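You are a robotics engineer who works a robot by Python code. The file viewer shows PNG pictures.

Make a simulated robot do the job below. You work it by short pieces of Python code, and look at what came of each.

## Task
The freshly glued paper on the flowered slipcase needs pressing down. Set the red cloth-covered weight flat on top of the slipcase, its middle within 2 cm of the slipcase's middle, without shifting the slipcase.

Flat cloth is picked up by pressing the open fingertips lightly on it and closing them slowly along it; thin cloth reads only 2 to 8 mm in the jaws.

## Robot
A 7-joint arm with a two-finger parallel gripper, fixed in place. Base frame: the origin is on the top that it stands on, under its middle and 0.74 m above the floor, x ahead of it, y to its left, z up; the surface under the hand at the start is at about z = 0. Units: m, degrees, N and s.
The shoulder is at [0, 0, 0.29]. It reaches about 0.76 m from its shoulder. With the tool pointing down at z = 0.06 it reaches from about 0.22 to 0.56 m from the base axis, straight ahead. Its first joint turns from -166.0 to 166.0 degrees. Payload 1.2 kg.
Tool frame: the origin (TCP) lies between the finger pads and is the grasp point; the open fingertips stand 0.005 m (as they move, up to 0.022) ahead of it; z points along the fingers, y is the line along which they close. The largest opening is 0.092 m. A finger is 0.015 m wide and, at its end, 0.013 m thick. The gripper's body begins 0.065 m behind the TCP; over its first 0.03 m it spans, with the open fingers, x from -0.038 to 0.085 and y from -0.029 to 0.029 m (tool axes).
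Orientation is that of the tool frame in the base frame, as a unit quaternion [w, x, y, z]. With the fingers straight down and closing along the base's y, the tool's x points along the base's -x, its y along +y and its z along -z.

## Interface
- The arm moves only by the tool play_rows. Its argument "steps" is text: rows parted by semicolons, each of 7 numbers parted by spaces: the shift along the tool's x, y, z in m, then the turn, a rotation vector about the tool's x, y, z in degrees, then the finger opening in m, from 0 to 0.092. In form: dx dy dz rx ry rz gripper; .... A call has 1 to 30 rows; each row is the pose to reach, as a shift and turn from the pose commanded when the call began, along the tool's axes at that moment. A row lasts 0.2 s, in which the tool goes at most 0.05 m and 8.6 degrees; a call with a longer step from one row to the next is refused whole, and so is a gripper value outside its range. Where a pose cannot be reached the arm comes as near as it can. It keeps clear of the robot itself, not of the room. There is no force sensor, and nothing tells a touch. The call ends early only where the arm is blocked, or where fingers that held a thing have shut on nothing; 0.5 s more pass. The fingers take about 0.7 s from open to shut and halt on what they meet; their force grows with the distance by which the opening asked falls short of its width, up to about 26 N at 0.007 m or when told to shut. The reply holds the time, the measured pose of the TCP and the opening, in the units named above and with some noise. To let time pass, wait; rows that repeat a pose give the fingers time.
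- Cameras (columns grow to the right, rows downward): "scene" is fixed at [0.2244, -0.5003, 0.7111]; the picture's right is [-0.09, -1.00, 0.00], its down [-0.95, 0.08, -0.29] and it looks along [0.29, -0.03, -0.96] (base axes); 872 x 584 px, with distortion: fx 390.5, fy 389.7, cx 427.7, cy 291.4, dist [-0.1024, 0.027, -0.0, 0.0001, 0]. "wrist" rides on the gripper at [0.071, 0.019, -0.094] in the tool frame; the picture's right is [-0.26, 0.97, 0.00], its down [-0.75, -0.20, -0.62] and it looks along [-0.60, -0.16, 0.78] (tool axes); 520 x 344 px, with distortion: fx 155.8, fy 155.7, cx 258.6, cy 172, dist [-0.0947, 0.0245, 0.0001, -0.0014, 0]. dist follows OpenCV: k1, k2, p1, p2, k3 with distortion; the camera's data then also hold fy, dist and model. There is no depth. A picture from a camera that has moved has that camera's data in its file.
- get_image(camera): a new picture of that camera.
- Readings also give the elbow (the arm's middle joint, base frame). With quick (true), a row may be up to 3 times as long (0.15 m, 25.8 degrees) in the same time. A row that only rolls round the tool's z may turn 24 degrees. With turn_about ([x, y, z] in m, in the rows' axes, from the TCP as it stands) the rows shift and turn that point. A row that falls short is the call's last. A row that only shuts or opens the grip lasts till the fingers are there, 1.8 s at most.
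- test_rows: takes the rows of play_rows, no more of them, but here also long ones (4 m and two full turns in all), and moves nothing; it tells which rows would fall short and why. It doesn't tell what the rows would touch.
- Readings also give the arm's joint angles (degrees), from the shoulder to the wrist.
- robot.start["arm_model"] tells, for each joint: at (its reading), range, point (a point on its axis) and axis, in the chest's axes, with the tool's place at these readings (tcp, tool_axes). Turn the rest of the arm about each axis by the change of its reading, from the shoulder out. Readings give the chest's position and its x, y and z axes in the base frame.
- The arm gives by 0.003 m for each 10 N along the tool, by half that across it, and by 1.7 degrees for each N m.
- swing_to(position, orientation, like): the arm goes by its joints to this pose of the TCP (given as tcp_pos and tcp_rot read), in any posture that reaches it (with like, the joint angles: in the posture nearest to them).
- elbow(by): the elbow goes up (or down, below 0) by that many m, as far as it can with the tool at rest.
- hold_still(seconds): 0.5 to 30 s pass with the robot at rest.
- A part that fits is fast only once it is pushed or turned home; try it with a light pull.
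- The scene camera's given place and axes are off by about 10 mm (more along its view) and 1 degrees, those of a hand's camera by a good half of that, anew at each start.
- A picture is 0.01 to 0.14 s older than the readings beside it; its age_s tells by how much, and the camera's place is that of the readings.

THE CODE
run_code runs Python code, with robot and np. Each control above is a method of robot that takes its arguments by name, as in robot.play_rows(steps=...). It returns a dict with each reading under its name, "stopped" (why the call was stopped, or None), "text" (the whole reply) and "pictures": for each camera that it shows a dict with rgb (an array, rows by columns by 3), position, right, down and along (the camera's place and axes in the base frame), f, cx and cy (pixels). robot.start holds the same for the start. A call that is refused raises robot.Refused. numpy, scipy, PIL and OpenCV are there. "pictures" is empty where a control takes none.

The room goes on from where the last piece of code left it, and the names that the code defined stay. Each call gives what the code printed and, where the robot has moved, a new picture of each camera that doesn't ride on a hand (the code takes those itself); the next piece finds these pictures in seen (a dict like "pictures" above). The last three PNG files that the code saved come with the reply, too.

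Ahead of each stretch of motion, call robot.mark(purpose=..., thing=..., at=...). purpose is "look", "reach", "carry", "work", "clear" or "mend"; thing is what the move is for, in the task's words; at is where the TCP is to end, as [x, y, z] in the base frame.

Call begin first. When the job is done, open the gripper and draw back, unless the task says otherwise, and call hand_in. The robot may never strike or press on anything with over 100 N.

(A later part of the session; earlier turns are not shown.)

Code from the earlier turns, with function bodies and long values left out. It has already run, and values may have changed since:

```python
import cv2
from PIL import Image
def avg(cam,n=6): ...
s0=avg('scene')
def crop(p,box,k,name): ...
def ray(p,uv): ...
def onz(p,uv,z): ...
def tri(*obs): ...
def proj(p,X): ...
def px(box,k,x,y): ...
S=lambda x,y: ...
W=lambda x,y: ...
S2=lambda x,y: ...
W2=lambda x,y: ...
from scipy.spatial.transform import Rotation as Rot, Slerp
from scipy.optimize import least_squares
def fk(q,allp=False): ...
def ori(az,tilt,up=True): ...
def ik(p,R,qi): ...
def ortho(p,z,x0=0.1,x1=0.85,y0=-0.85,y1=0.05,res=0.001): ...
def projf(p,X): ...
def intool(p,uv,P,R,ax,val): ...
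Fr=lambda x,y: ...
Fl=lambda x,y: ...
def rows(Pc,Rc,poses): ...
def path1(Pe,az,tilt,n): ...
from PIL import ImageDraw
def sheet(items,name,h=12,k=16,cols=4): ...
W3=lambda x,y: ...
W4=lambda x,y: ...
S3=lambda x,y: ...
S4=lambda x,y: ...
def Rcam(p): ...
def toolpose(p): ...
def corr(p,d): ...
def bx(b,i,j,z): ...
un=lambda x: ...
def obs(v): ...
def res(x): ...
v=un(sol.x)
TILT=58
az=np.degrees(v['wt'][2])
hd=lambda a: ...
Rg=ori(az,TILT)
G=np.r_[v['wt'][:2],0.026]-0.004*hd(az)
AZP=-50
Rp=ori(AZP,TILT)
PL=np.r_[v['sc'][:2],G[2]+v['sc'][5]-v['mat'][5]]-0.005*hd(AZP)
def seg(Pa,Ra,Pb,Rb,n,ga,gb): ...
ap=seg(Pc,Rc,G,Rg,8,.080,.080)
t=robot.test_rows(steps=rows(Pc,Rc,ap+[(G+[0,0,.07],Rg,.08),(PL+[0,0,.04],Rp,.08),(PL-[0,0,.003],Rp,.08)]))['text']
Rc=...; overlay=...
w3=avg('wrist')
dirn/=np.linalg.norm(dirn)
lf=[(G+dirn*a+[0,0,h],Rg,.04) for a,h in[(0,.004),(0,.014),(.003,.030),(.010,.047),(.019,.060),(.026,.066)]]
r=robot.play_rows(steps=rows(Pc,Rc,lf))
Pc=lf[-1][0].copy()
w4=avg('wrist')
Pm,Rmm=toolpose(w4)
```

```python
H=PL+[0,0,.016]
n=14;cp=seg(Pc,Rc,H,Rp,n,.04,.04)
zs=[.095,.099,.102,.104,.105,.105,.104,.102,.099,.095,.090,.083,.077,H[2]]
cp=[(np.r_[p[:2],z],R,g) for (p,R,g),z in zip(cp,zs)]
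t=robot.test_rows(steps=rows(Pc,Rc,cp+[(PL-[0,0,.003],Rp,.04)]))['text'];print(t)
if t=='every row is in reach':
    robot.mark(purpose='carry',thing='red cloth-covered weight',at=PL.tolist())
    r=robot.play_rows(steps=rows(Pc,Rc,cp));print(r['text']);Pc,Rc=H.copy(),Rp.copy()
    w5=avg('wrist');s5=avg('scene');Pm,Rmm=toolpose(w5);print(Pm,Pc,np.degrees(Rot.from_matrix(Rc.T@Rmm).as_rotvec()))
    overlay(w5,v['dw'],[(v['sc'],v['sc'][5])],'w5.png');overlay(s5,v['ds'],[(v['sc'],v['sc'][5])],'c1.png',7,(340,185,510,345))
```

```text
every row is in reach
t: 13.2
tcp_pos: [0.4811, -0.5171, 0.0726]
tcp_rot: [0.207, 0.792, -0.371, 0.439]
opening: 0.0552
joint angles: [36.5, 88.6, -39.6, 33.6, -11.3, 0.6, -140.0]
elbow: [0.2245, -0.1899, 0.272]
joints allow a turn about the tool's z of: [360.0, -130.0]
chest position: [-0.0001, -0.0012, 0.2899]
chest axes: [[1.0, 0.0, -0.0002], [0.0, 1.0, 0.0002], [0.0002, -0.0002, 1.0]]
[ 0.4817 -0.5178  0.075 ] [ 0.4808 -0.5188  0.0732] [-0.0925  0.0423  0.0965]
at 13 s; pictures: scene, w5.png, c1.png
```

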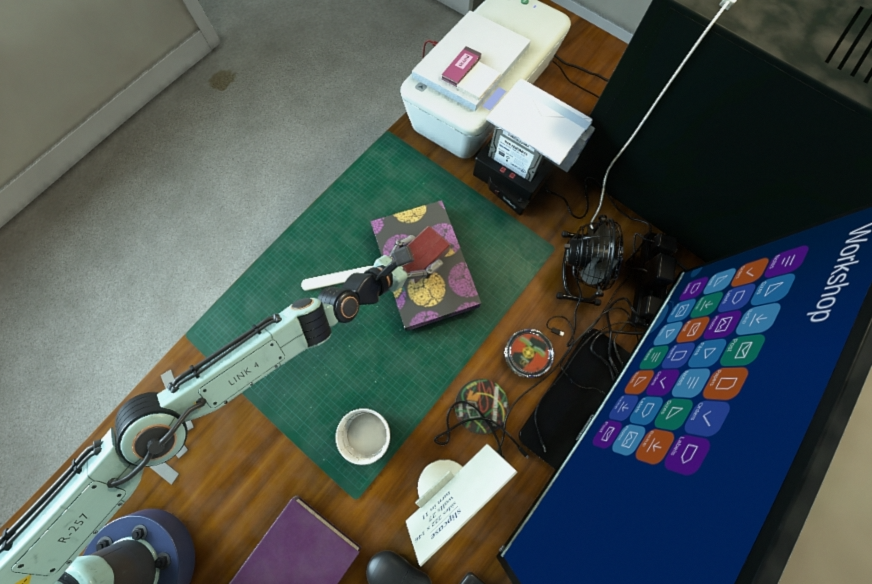

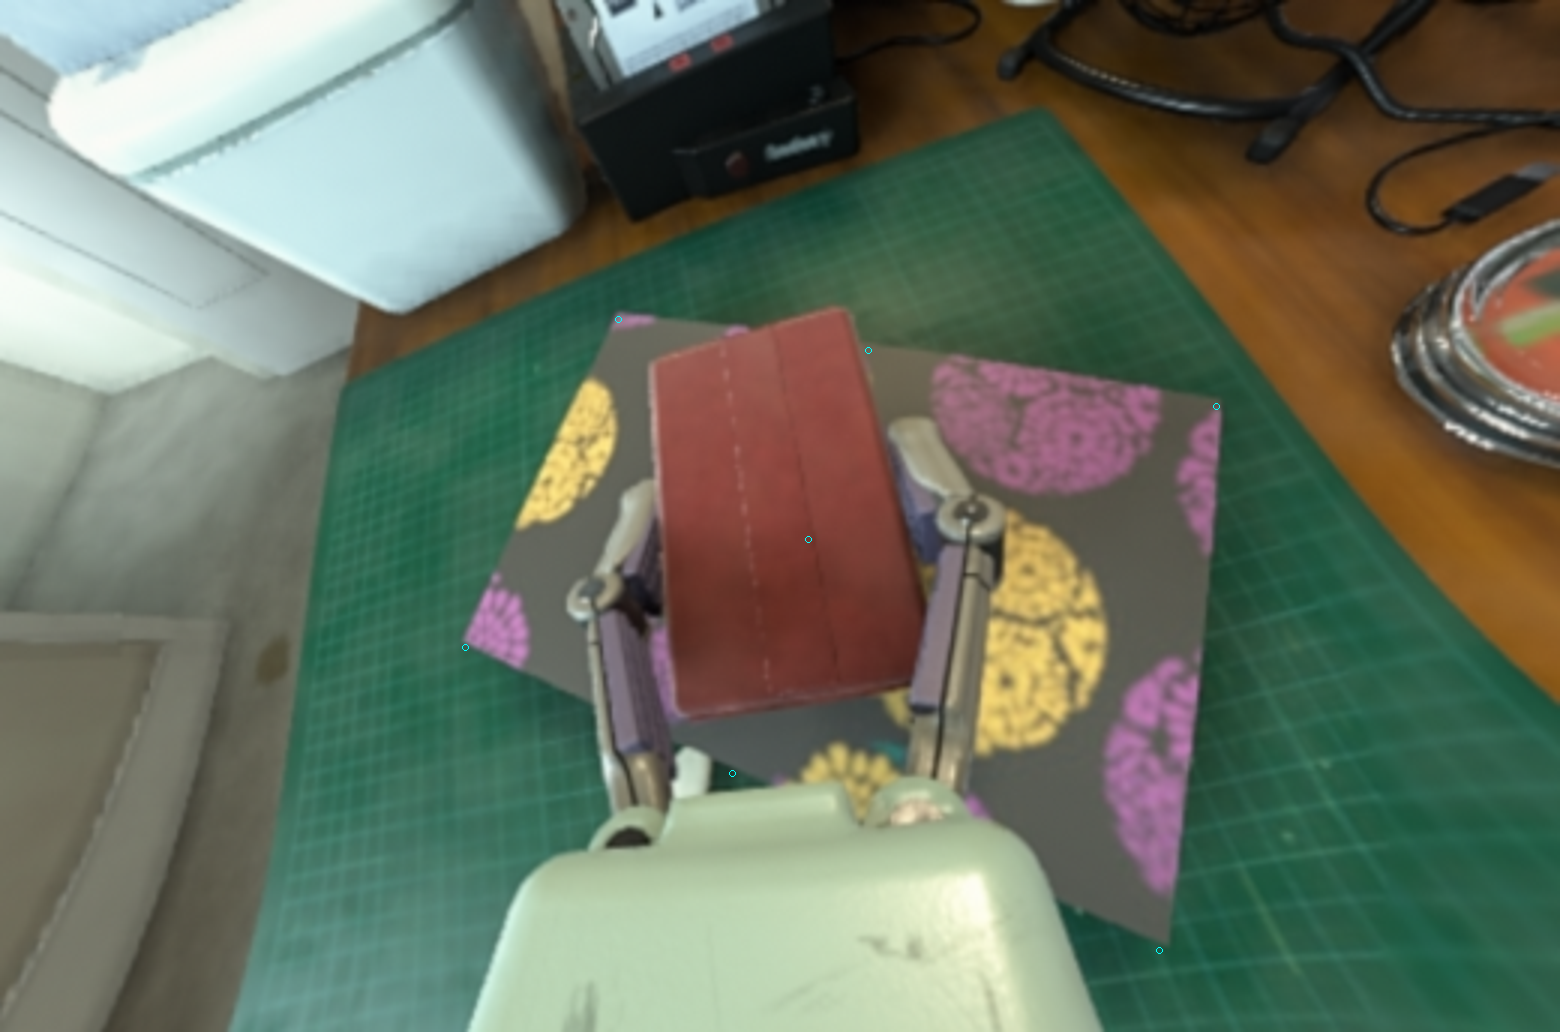

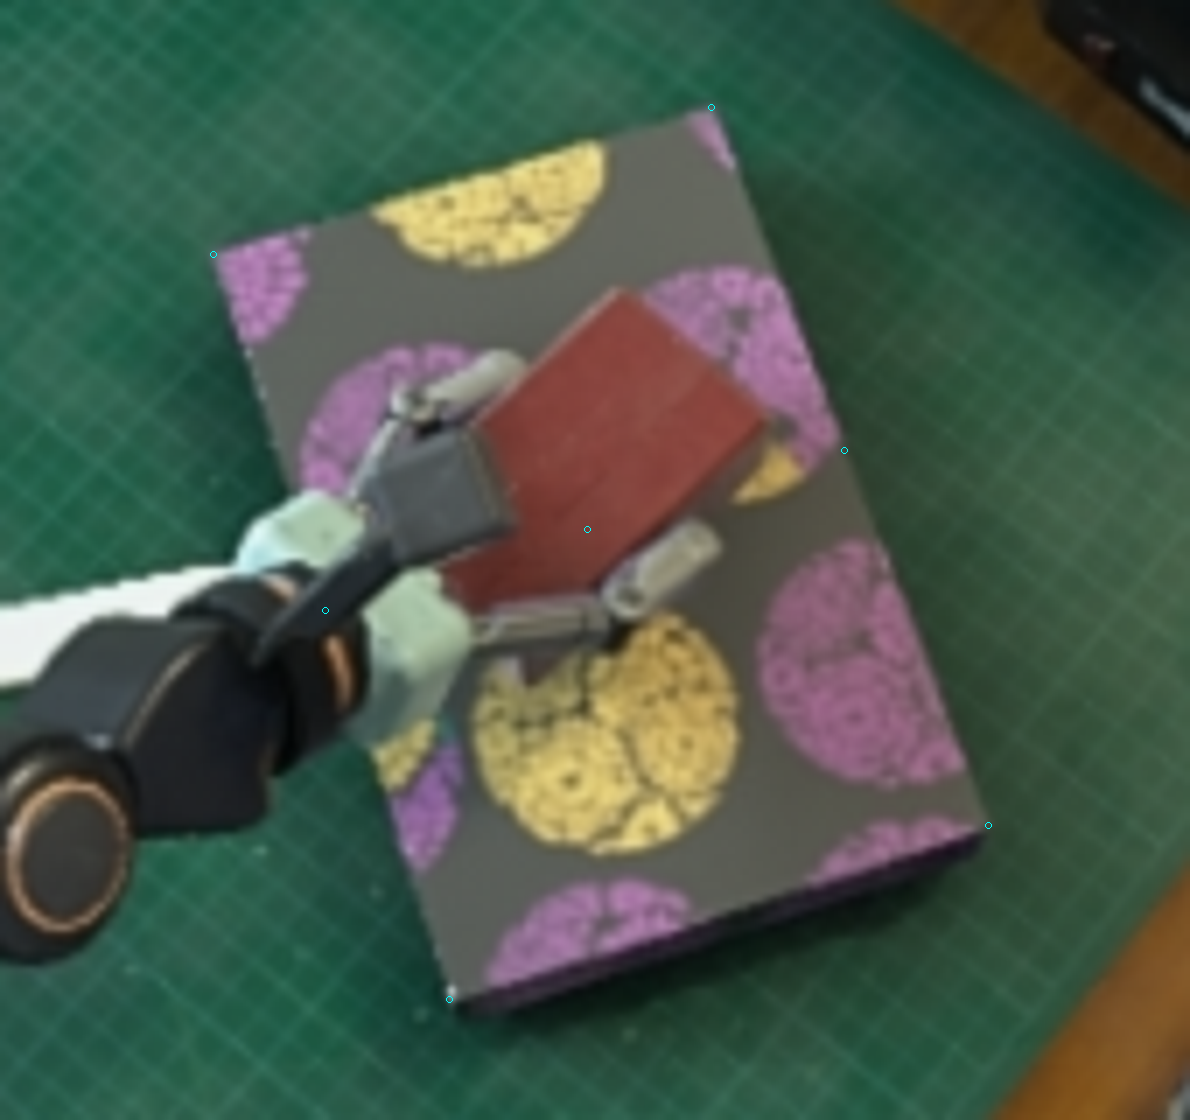

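```python
w5=avg('wrist',10);Pm,Rmm=toolpose(w5);print('tcp',Pm)
c5=corr(w5,v['dw']);U=lambda x,y:px((0,0),3,x,y)
ob=[((1,-1),U(617,311)),((-1,-1),U(1223,400)),((-1,1),U(1168,946)),((1,1),U(462,642))]
f=lambda x:np.concatenate([projf(c5,bx([x[0],x[1],x[2],.2215,.146],*ij,x[3]))[0]-uv for ij,uv in ob])
q=least_squares(f,[.484,-.52,.22,.033]);print(q.x,q.fun)
print('mat',onz(c5,U(343,385),.0024),bx(v['mat'],1,1,.0024),onz(c5,U(1046,104),.0024),bx(v['mat'],1,-1,.0024))
P3,R3=toolpose(w3)
for ij in[(1,1),(1,-1),(-1,-1),(-1,1),(0,0)]:print(ij,Pm+Rmm@R3.T@(bx(v['wt'],*ij,.0024)-P3))
```

```text
tcp [ 0.4817 -0.5178  0.075 ]
[ 0.4844 -0.5246  0.2164  0.0359] [ 0.2149  0.4524 -0.1621 -0.6657 -0.1488  0.4203  0.2954 -0.2436]
mat [ 0.817  -0.4757  0.0024] [ 0.8137 -0.474   0.0024] [ 0.4972 -0.7926  0.0024] [ 0.4975 -0.7893  0.0024]
(1, 1) [ 0.5338 -0.5382  0.0504]
(1, -1) [ 0.4921 -0.5728  0.0508]
(-1, -1) [ 0.4338 -0.5025  0.0506]
(-1, 1) [ 0.4754 -0.468   0.0503]
(0, 0) [ 0.4838 -0.5204  0.0505]
at 13 s; pictures: none, as the robot has not moved
```

```python
dn=[(H+[0.0004*a,-0.003*a,-h],Rp,.04) for a,h in[(.5,.004),(1,.009),(1,.0125),(1,.0145),(1,.0162)]]
t=robot.test_rows(steps=rows(Pc,Rc,dn))['text'];print(t)
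if t=='every row is in reach':
    robot.mark(purpose='carry',thing='red cloth-covered weight',at=dn[-1][0].tolist())
    r=robot.play_rows(steps=rows(Pc,Rc,dn));print(r['text']);Pc=dn[-1][0].copy()
    w6=avg('wrist',10);s6=avg('scene');Pm,Rmm=toolpose(w6);print(Pm,Pc,np.degrees(Rot.from_matrix(Rc.T@Rmm).as_rotvec()))
    sc5=[*q.x[:3],.2215,.146]
    overlay(w6,v['dw'],[(sc5,q.x[3])],'w6.png');overlay(s6,v['ds'],[(v['sc'],v['sc'][5])],'c1.png',7,(340,185,510,345))
```

```text
every row is in reach
t: 14.6
tcp_pos: [0.4813, -0.5216, 0.0577]
tcp_rot: [0.207, 0.792, -0.371, 0.439]
opening: 0.0552
joint angles: [39.2, 93.0, -39.3, 25.9, -10.4, 3.1, -139.5]
elbow: [0.2143, -0.1985, 0.2522]
joints allow a turn about the tool's z of: [360.0, -130.0]
chest position: [-0.0001, -0.0012, 0.2899]
chest axes: [[1.0, 0.0, -0.0002], [0.0, 1.0, 0.0002], [0.0002, -0.0002, 1.0]]
[ 0.4807 -0.5221  0.0585] [ 0.4812 -0.5218  0.057 ] [-0.1676  0.0577  0.2763]
at 15 s; pictures: scene, w6.png, c1.png
```

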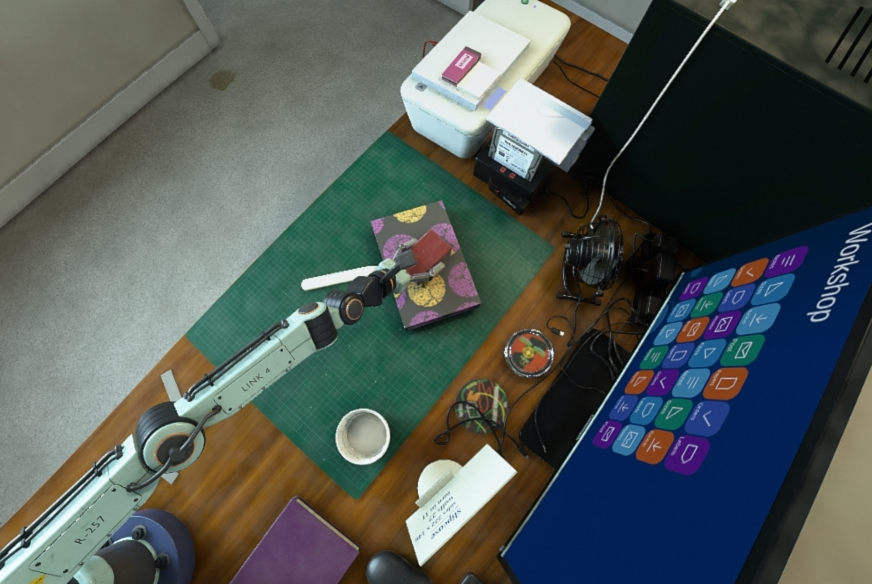

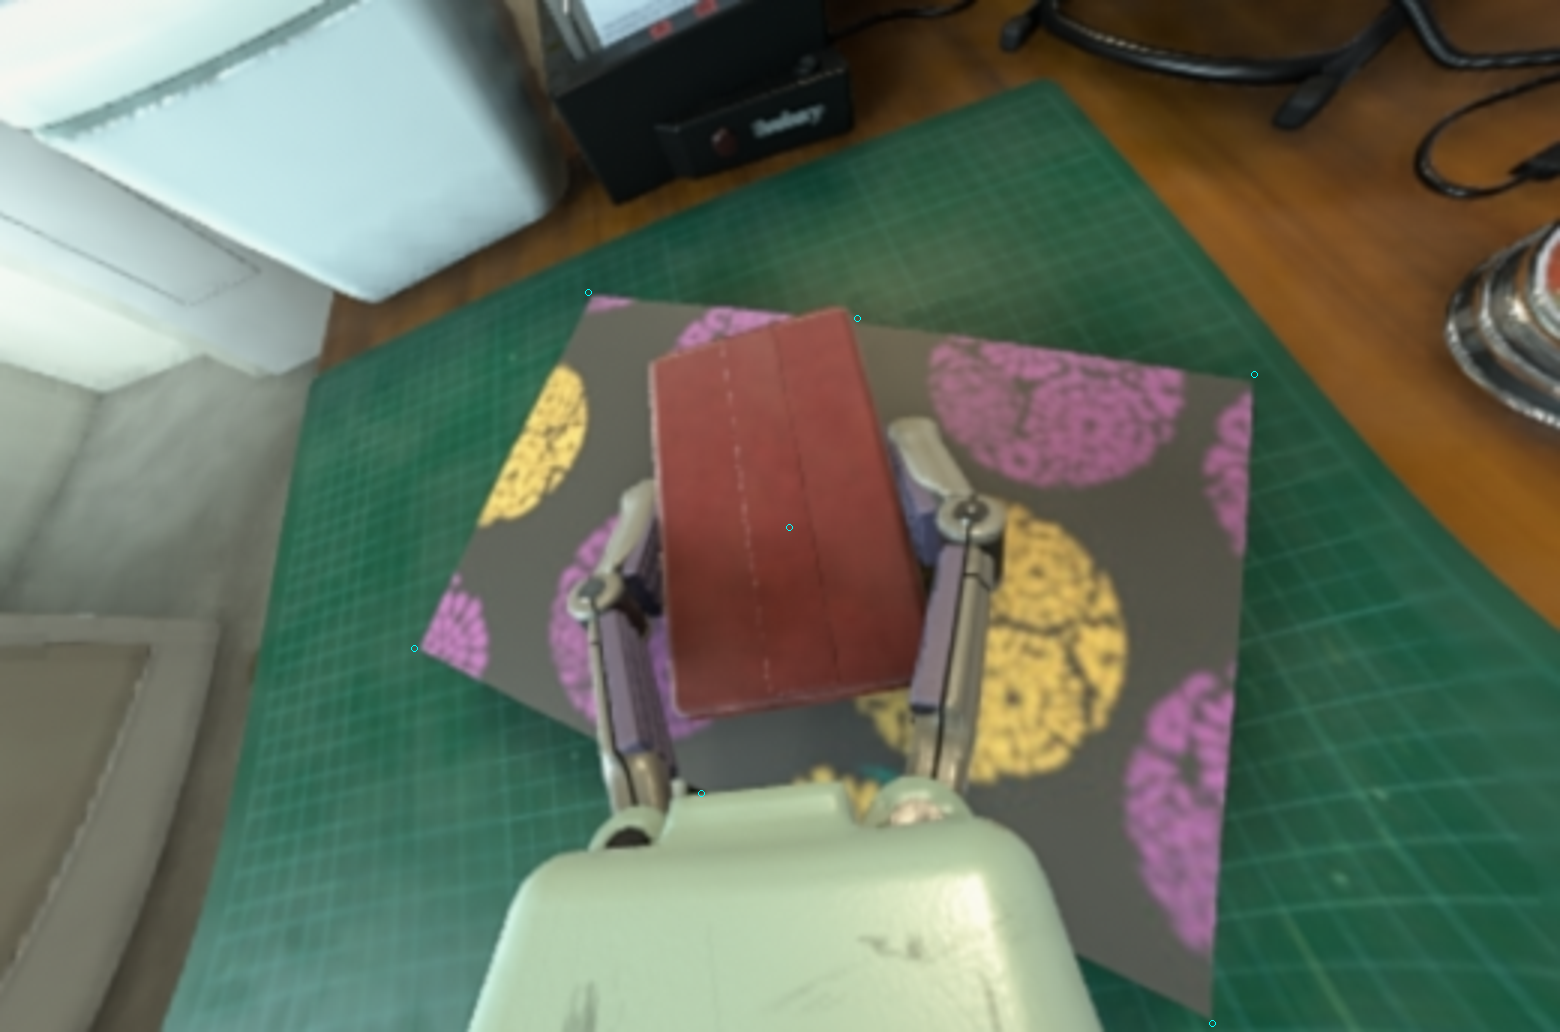

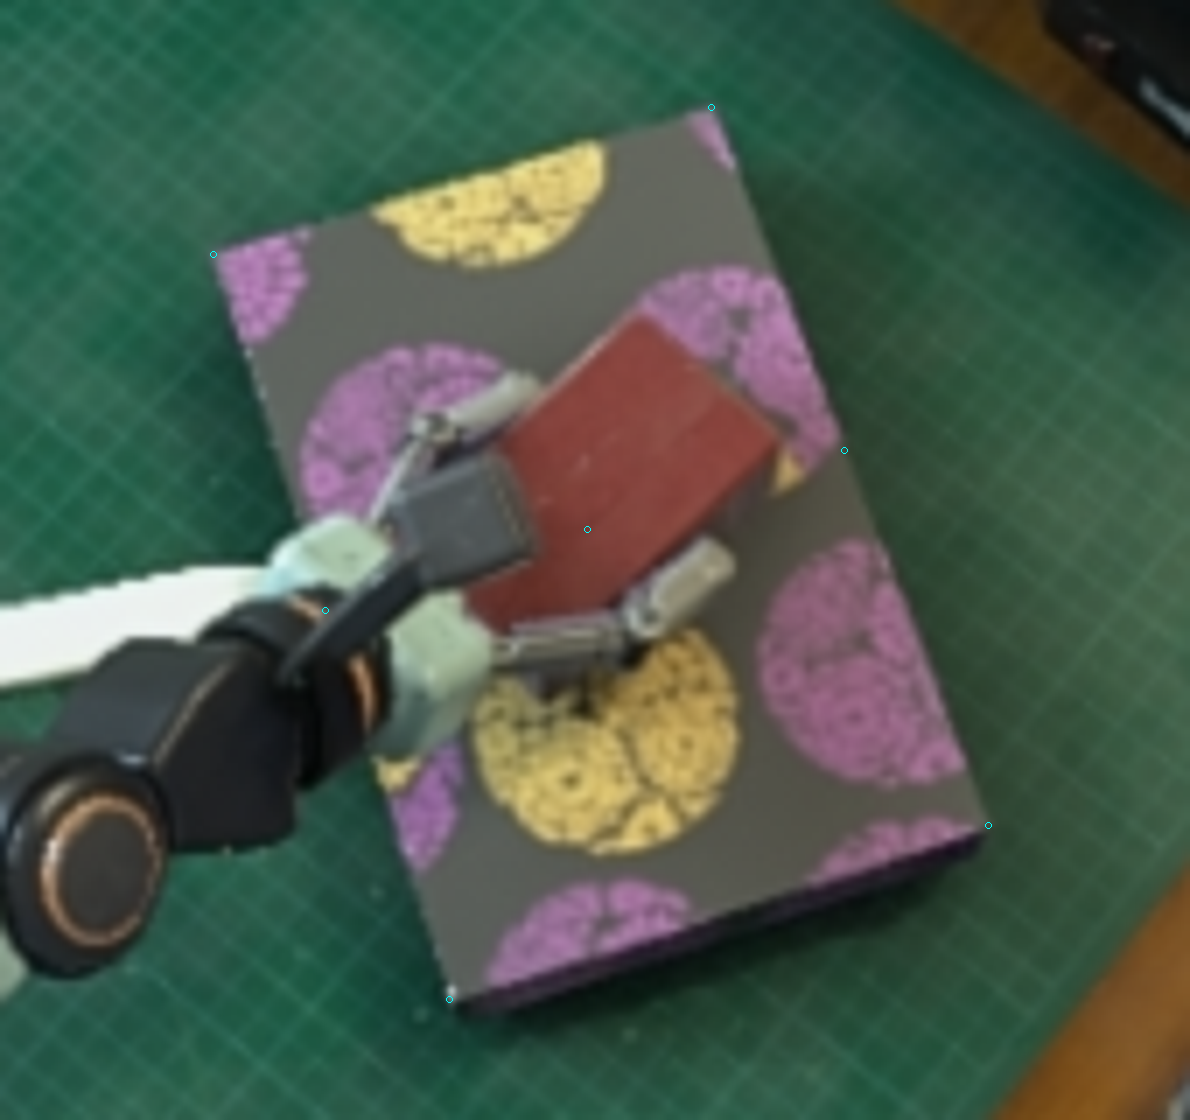

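```python
c6=corr(w6,v['dw'])
ob=[((1,-1),U(591,294)),((-1,-1),U(1253,379)),((-1,1),U(1213,1018)),((1,1),U(419,650))]
q6=least_squares(lambda x:np.concatenate([projf(c6,bx([x[0],x[1],x[2],.2215,.146],*ij,x[3]))[0]-uv for ij,uv in ob]),q.x)
wb=Pm+Rmm@R3.T@(bx(v['wt'],0,0,.0024)-P3);gap=wb[2]-q6.x[3];print(q6.x,wb,gap)
up=np.array([0,0,1.])
back=[(Pc-hd(AZP)*a+up*h,Rp,.08) for a,h in[(.004,.005),(.015,.018),(.033,.040),(.056,.066),(.080,.090),(.100,.108),(.110,.116)]]
t=robot.test_rows(steps=rows(Pc,Rc,back))['text'];print(t)
if gap<0.001 and t=='every row is in reach':
    robot.mark(purpose='clear',thing='red cloth-covered weight',at=back[-1][0].tolist())
    r=robot.play_rows(steps='0 0 0 0 0 0 0.08; '+rows(Pc,Rc,back));print(r['text']);Pc=back[-1][0].copy()
    w7=avg('wrist');s7=avg('scene')
    overlay(w7,v['dw'],[(v['sc'],v['sc'][5])],'w7.png');overlay(s7,v['ds'],[(v['sc'],v['sc'][5])],'c1.png',7,(340,185,510,345))
```

```text
[ 0.4837 -0.5247  0.2173  0.0345] [ 0.4828 -0.5246  0.0341] -0.0004176999527245179
every row is in reach
t: 17.7
tcp_pos: [0.4104, -0.4386, 0.1726]
tcp_rot: [0.207, 0.792, -0.371, 0.439]
opening: 0.0797
joint angles: [18.3, 56.9, -45.0, 91.0, -16.9, -19.3, -152.6]
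elbow: [0.2356, -0.0996, 0.432]
joints allow a turn about the tool's z of: [360.0, -90.0]
chest position: [-0.0001, -0.0012, 0.2899]
chest axes: [[1.0, 0.0, 0.0], [0.0, 1.0, 0.0], [0.0, 0.0, 1.0]]
at 18 s; pictures: scene, w7.png, c1.png
```

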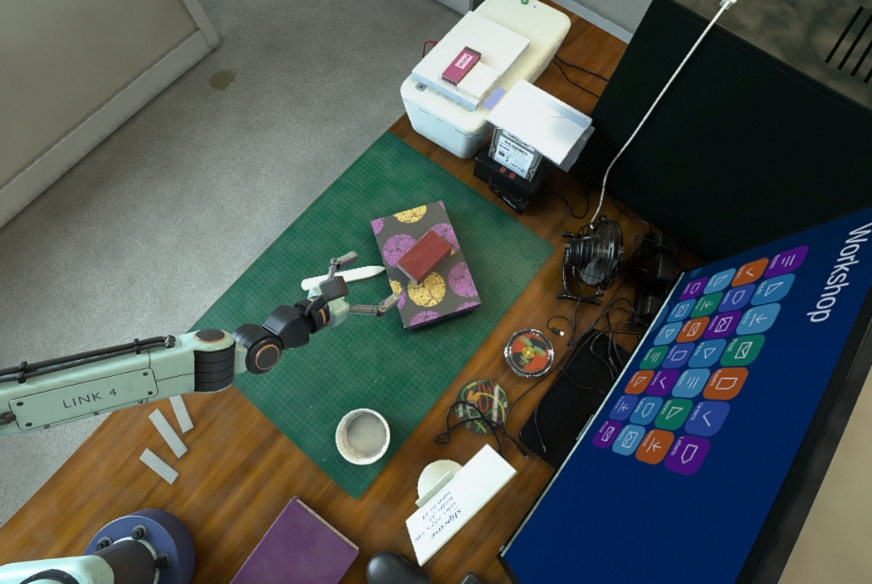

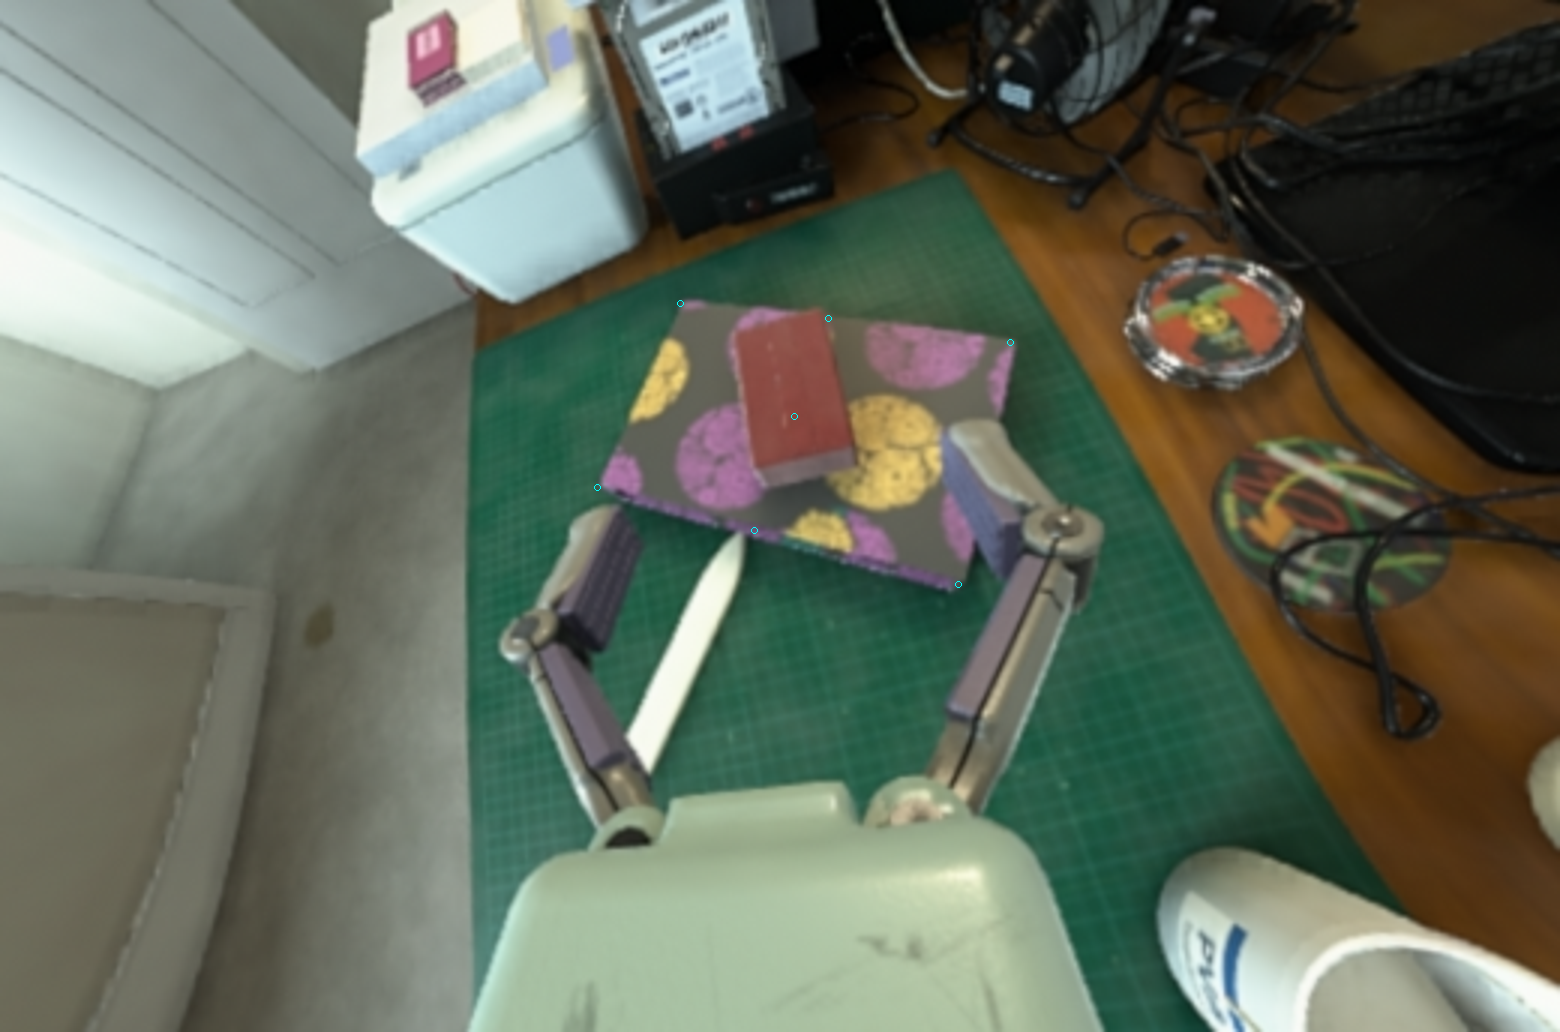

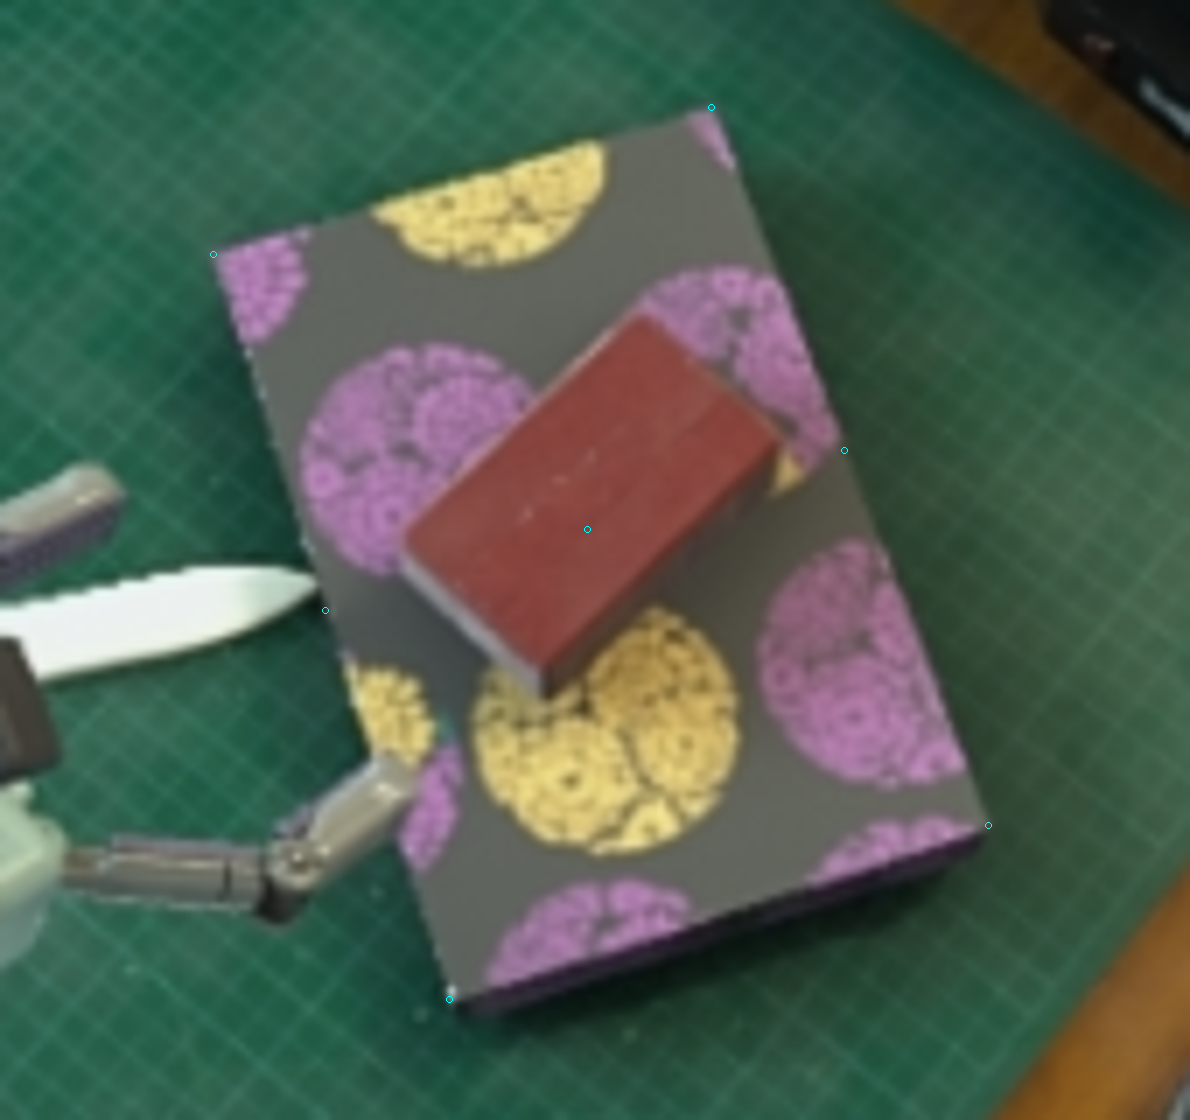

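```python
cs=corr(s7,v['ds']);zt=v['sc'][5]+v['wt'][5]-v['mat'][5]
c=np.array([onz(cs,px((340,185),7,*u),zt) for u in[(640,305),(787,437),(542,672),(397,538)]])
print('weight middle',c.mean(0),'offset mm',1000*np.linalg.norm(c.mean(0)[:2]-v['sc'][:2]))
g=lambda p,b:cv2.cvtColor(p['rgb'],cv2.COLOR_RGB2GRAY)[b[1]:b[3],b[0]:b[2]].astype(np.float32)
for b in[(366,196,446,226),(400,296,480,336)]:print('slipcase shift px',cv2.phaseCorrelate(g(s0,b),g(s7,b)))
```

```text
weight middle [ 0.4847 -0.5242  0.0628] offset mm 1.7709843525754632
slipcase shift px ((0.02929443997427228, -0.01658646169006417), 1.000841109851996)
slipcase shift px ((0.022189570812571446, -0.02999621306787148), 0.984836455732584)
at 18 s; pictures: none, as the robot has not moved
```

Request:
hand_in()

```text
Handed in.
```

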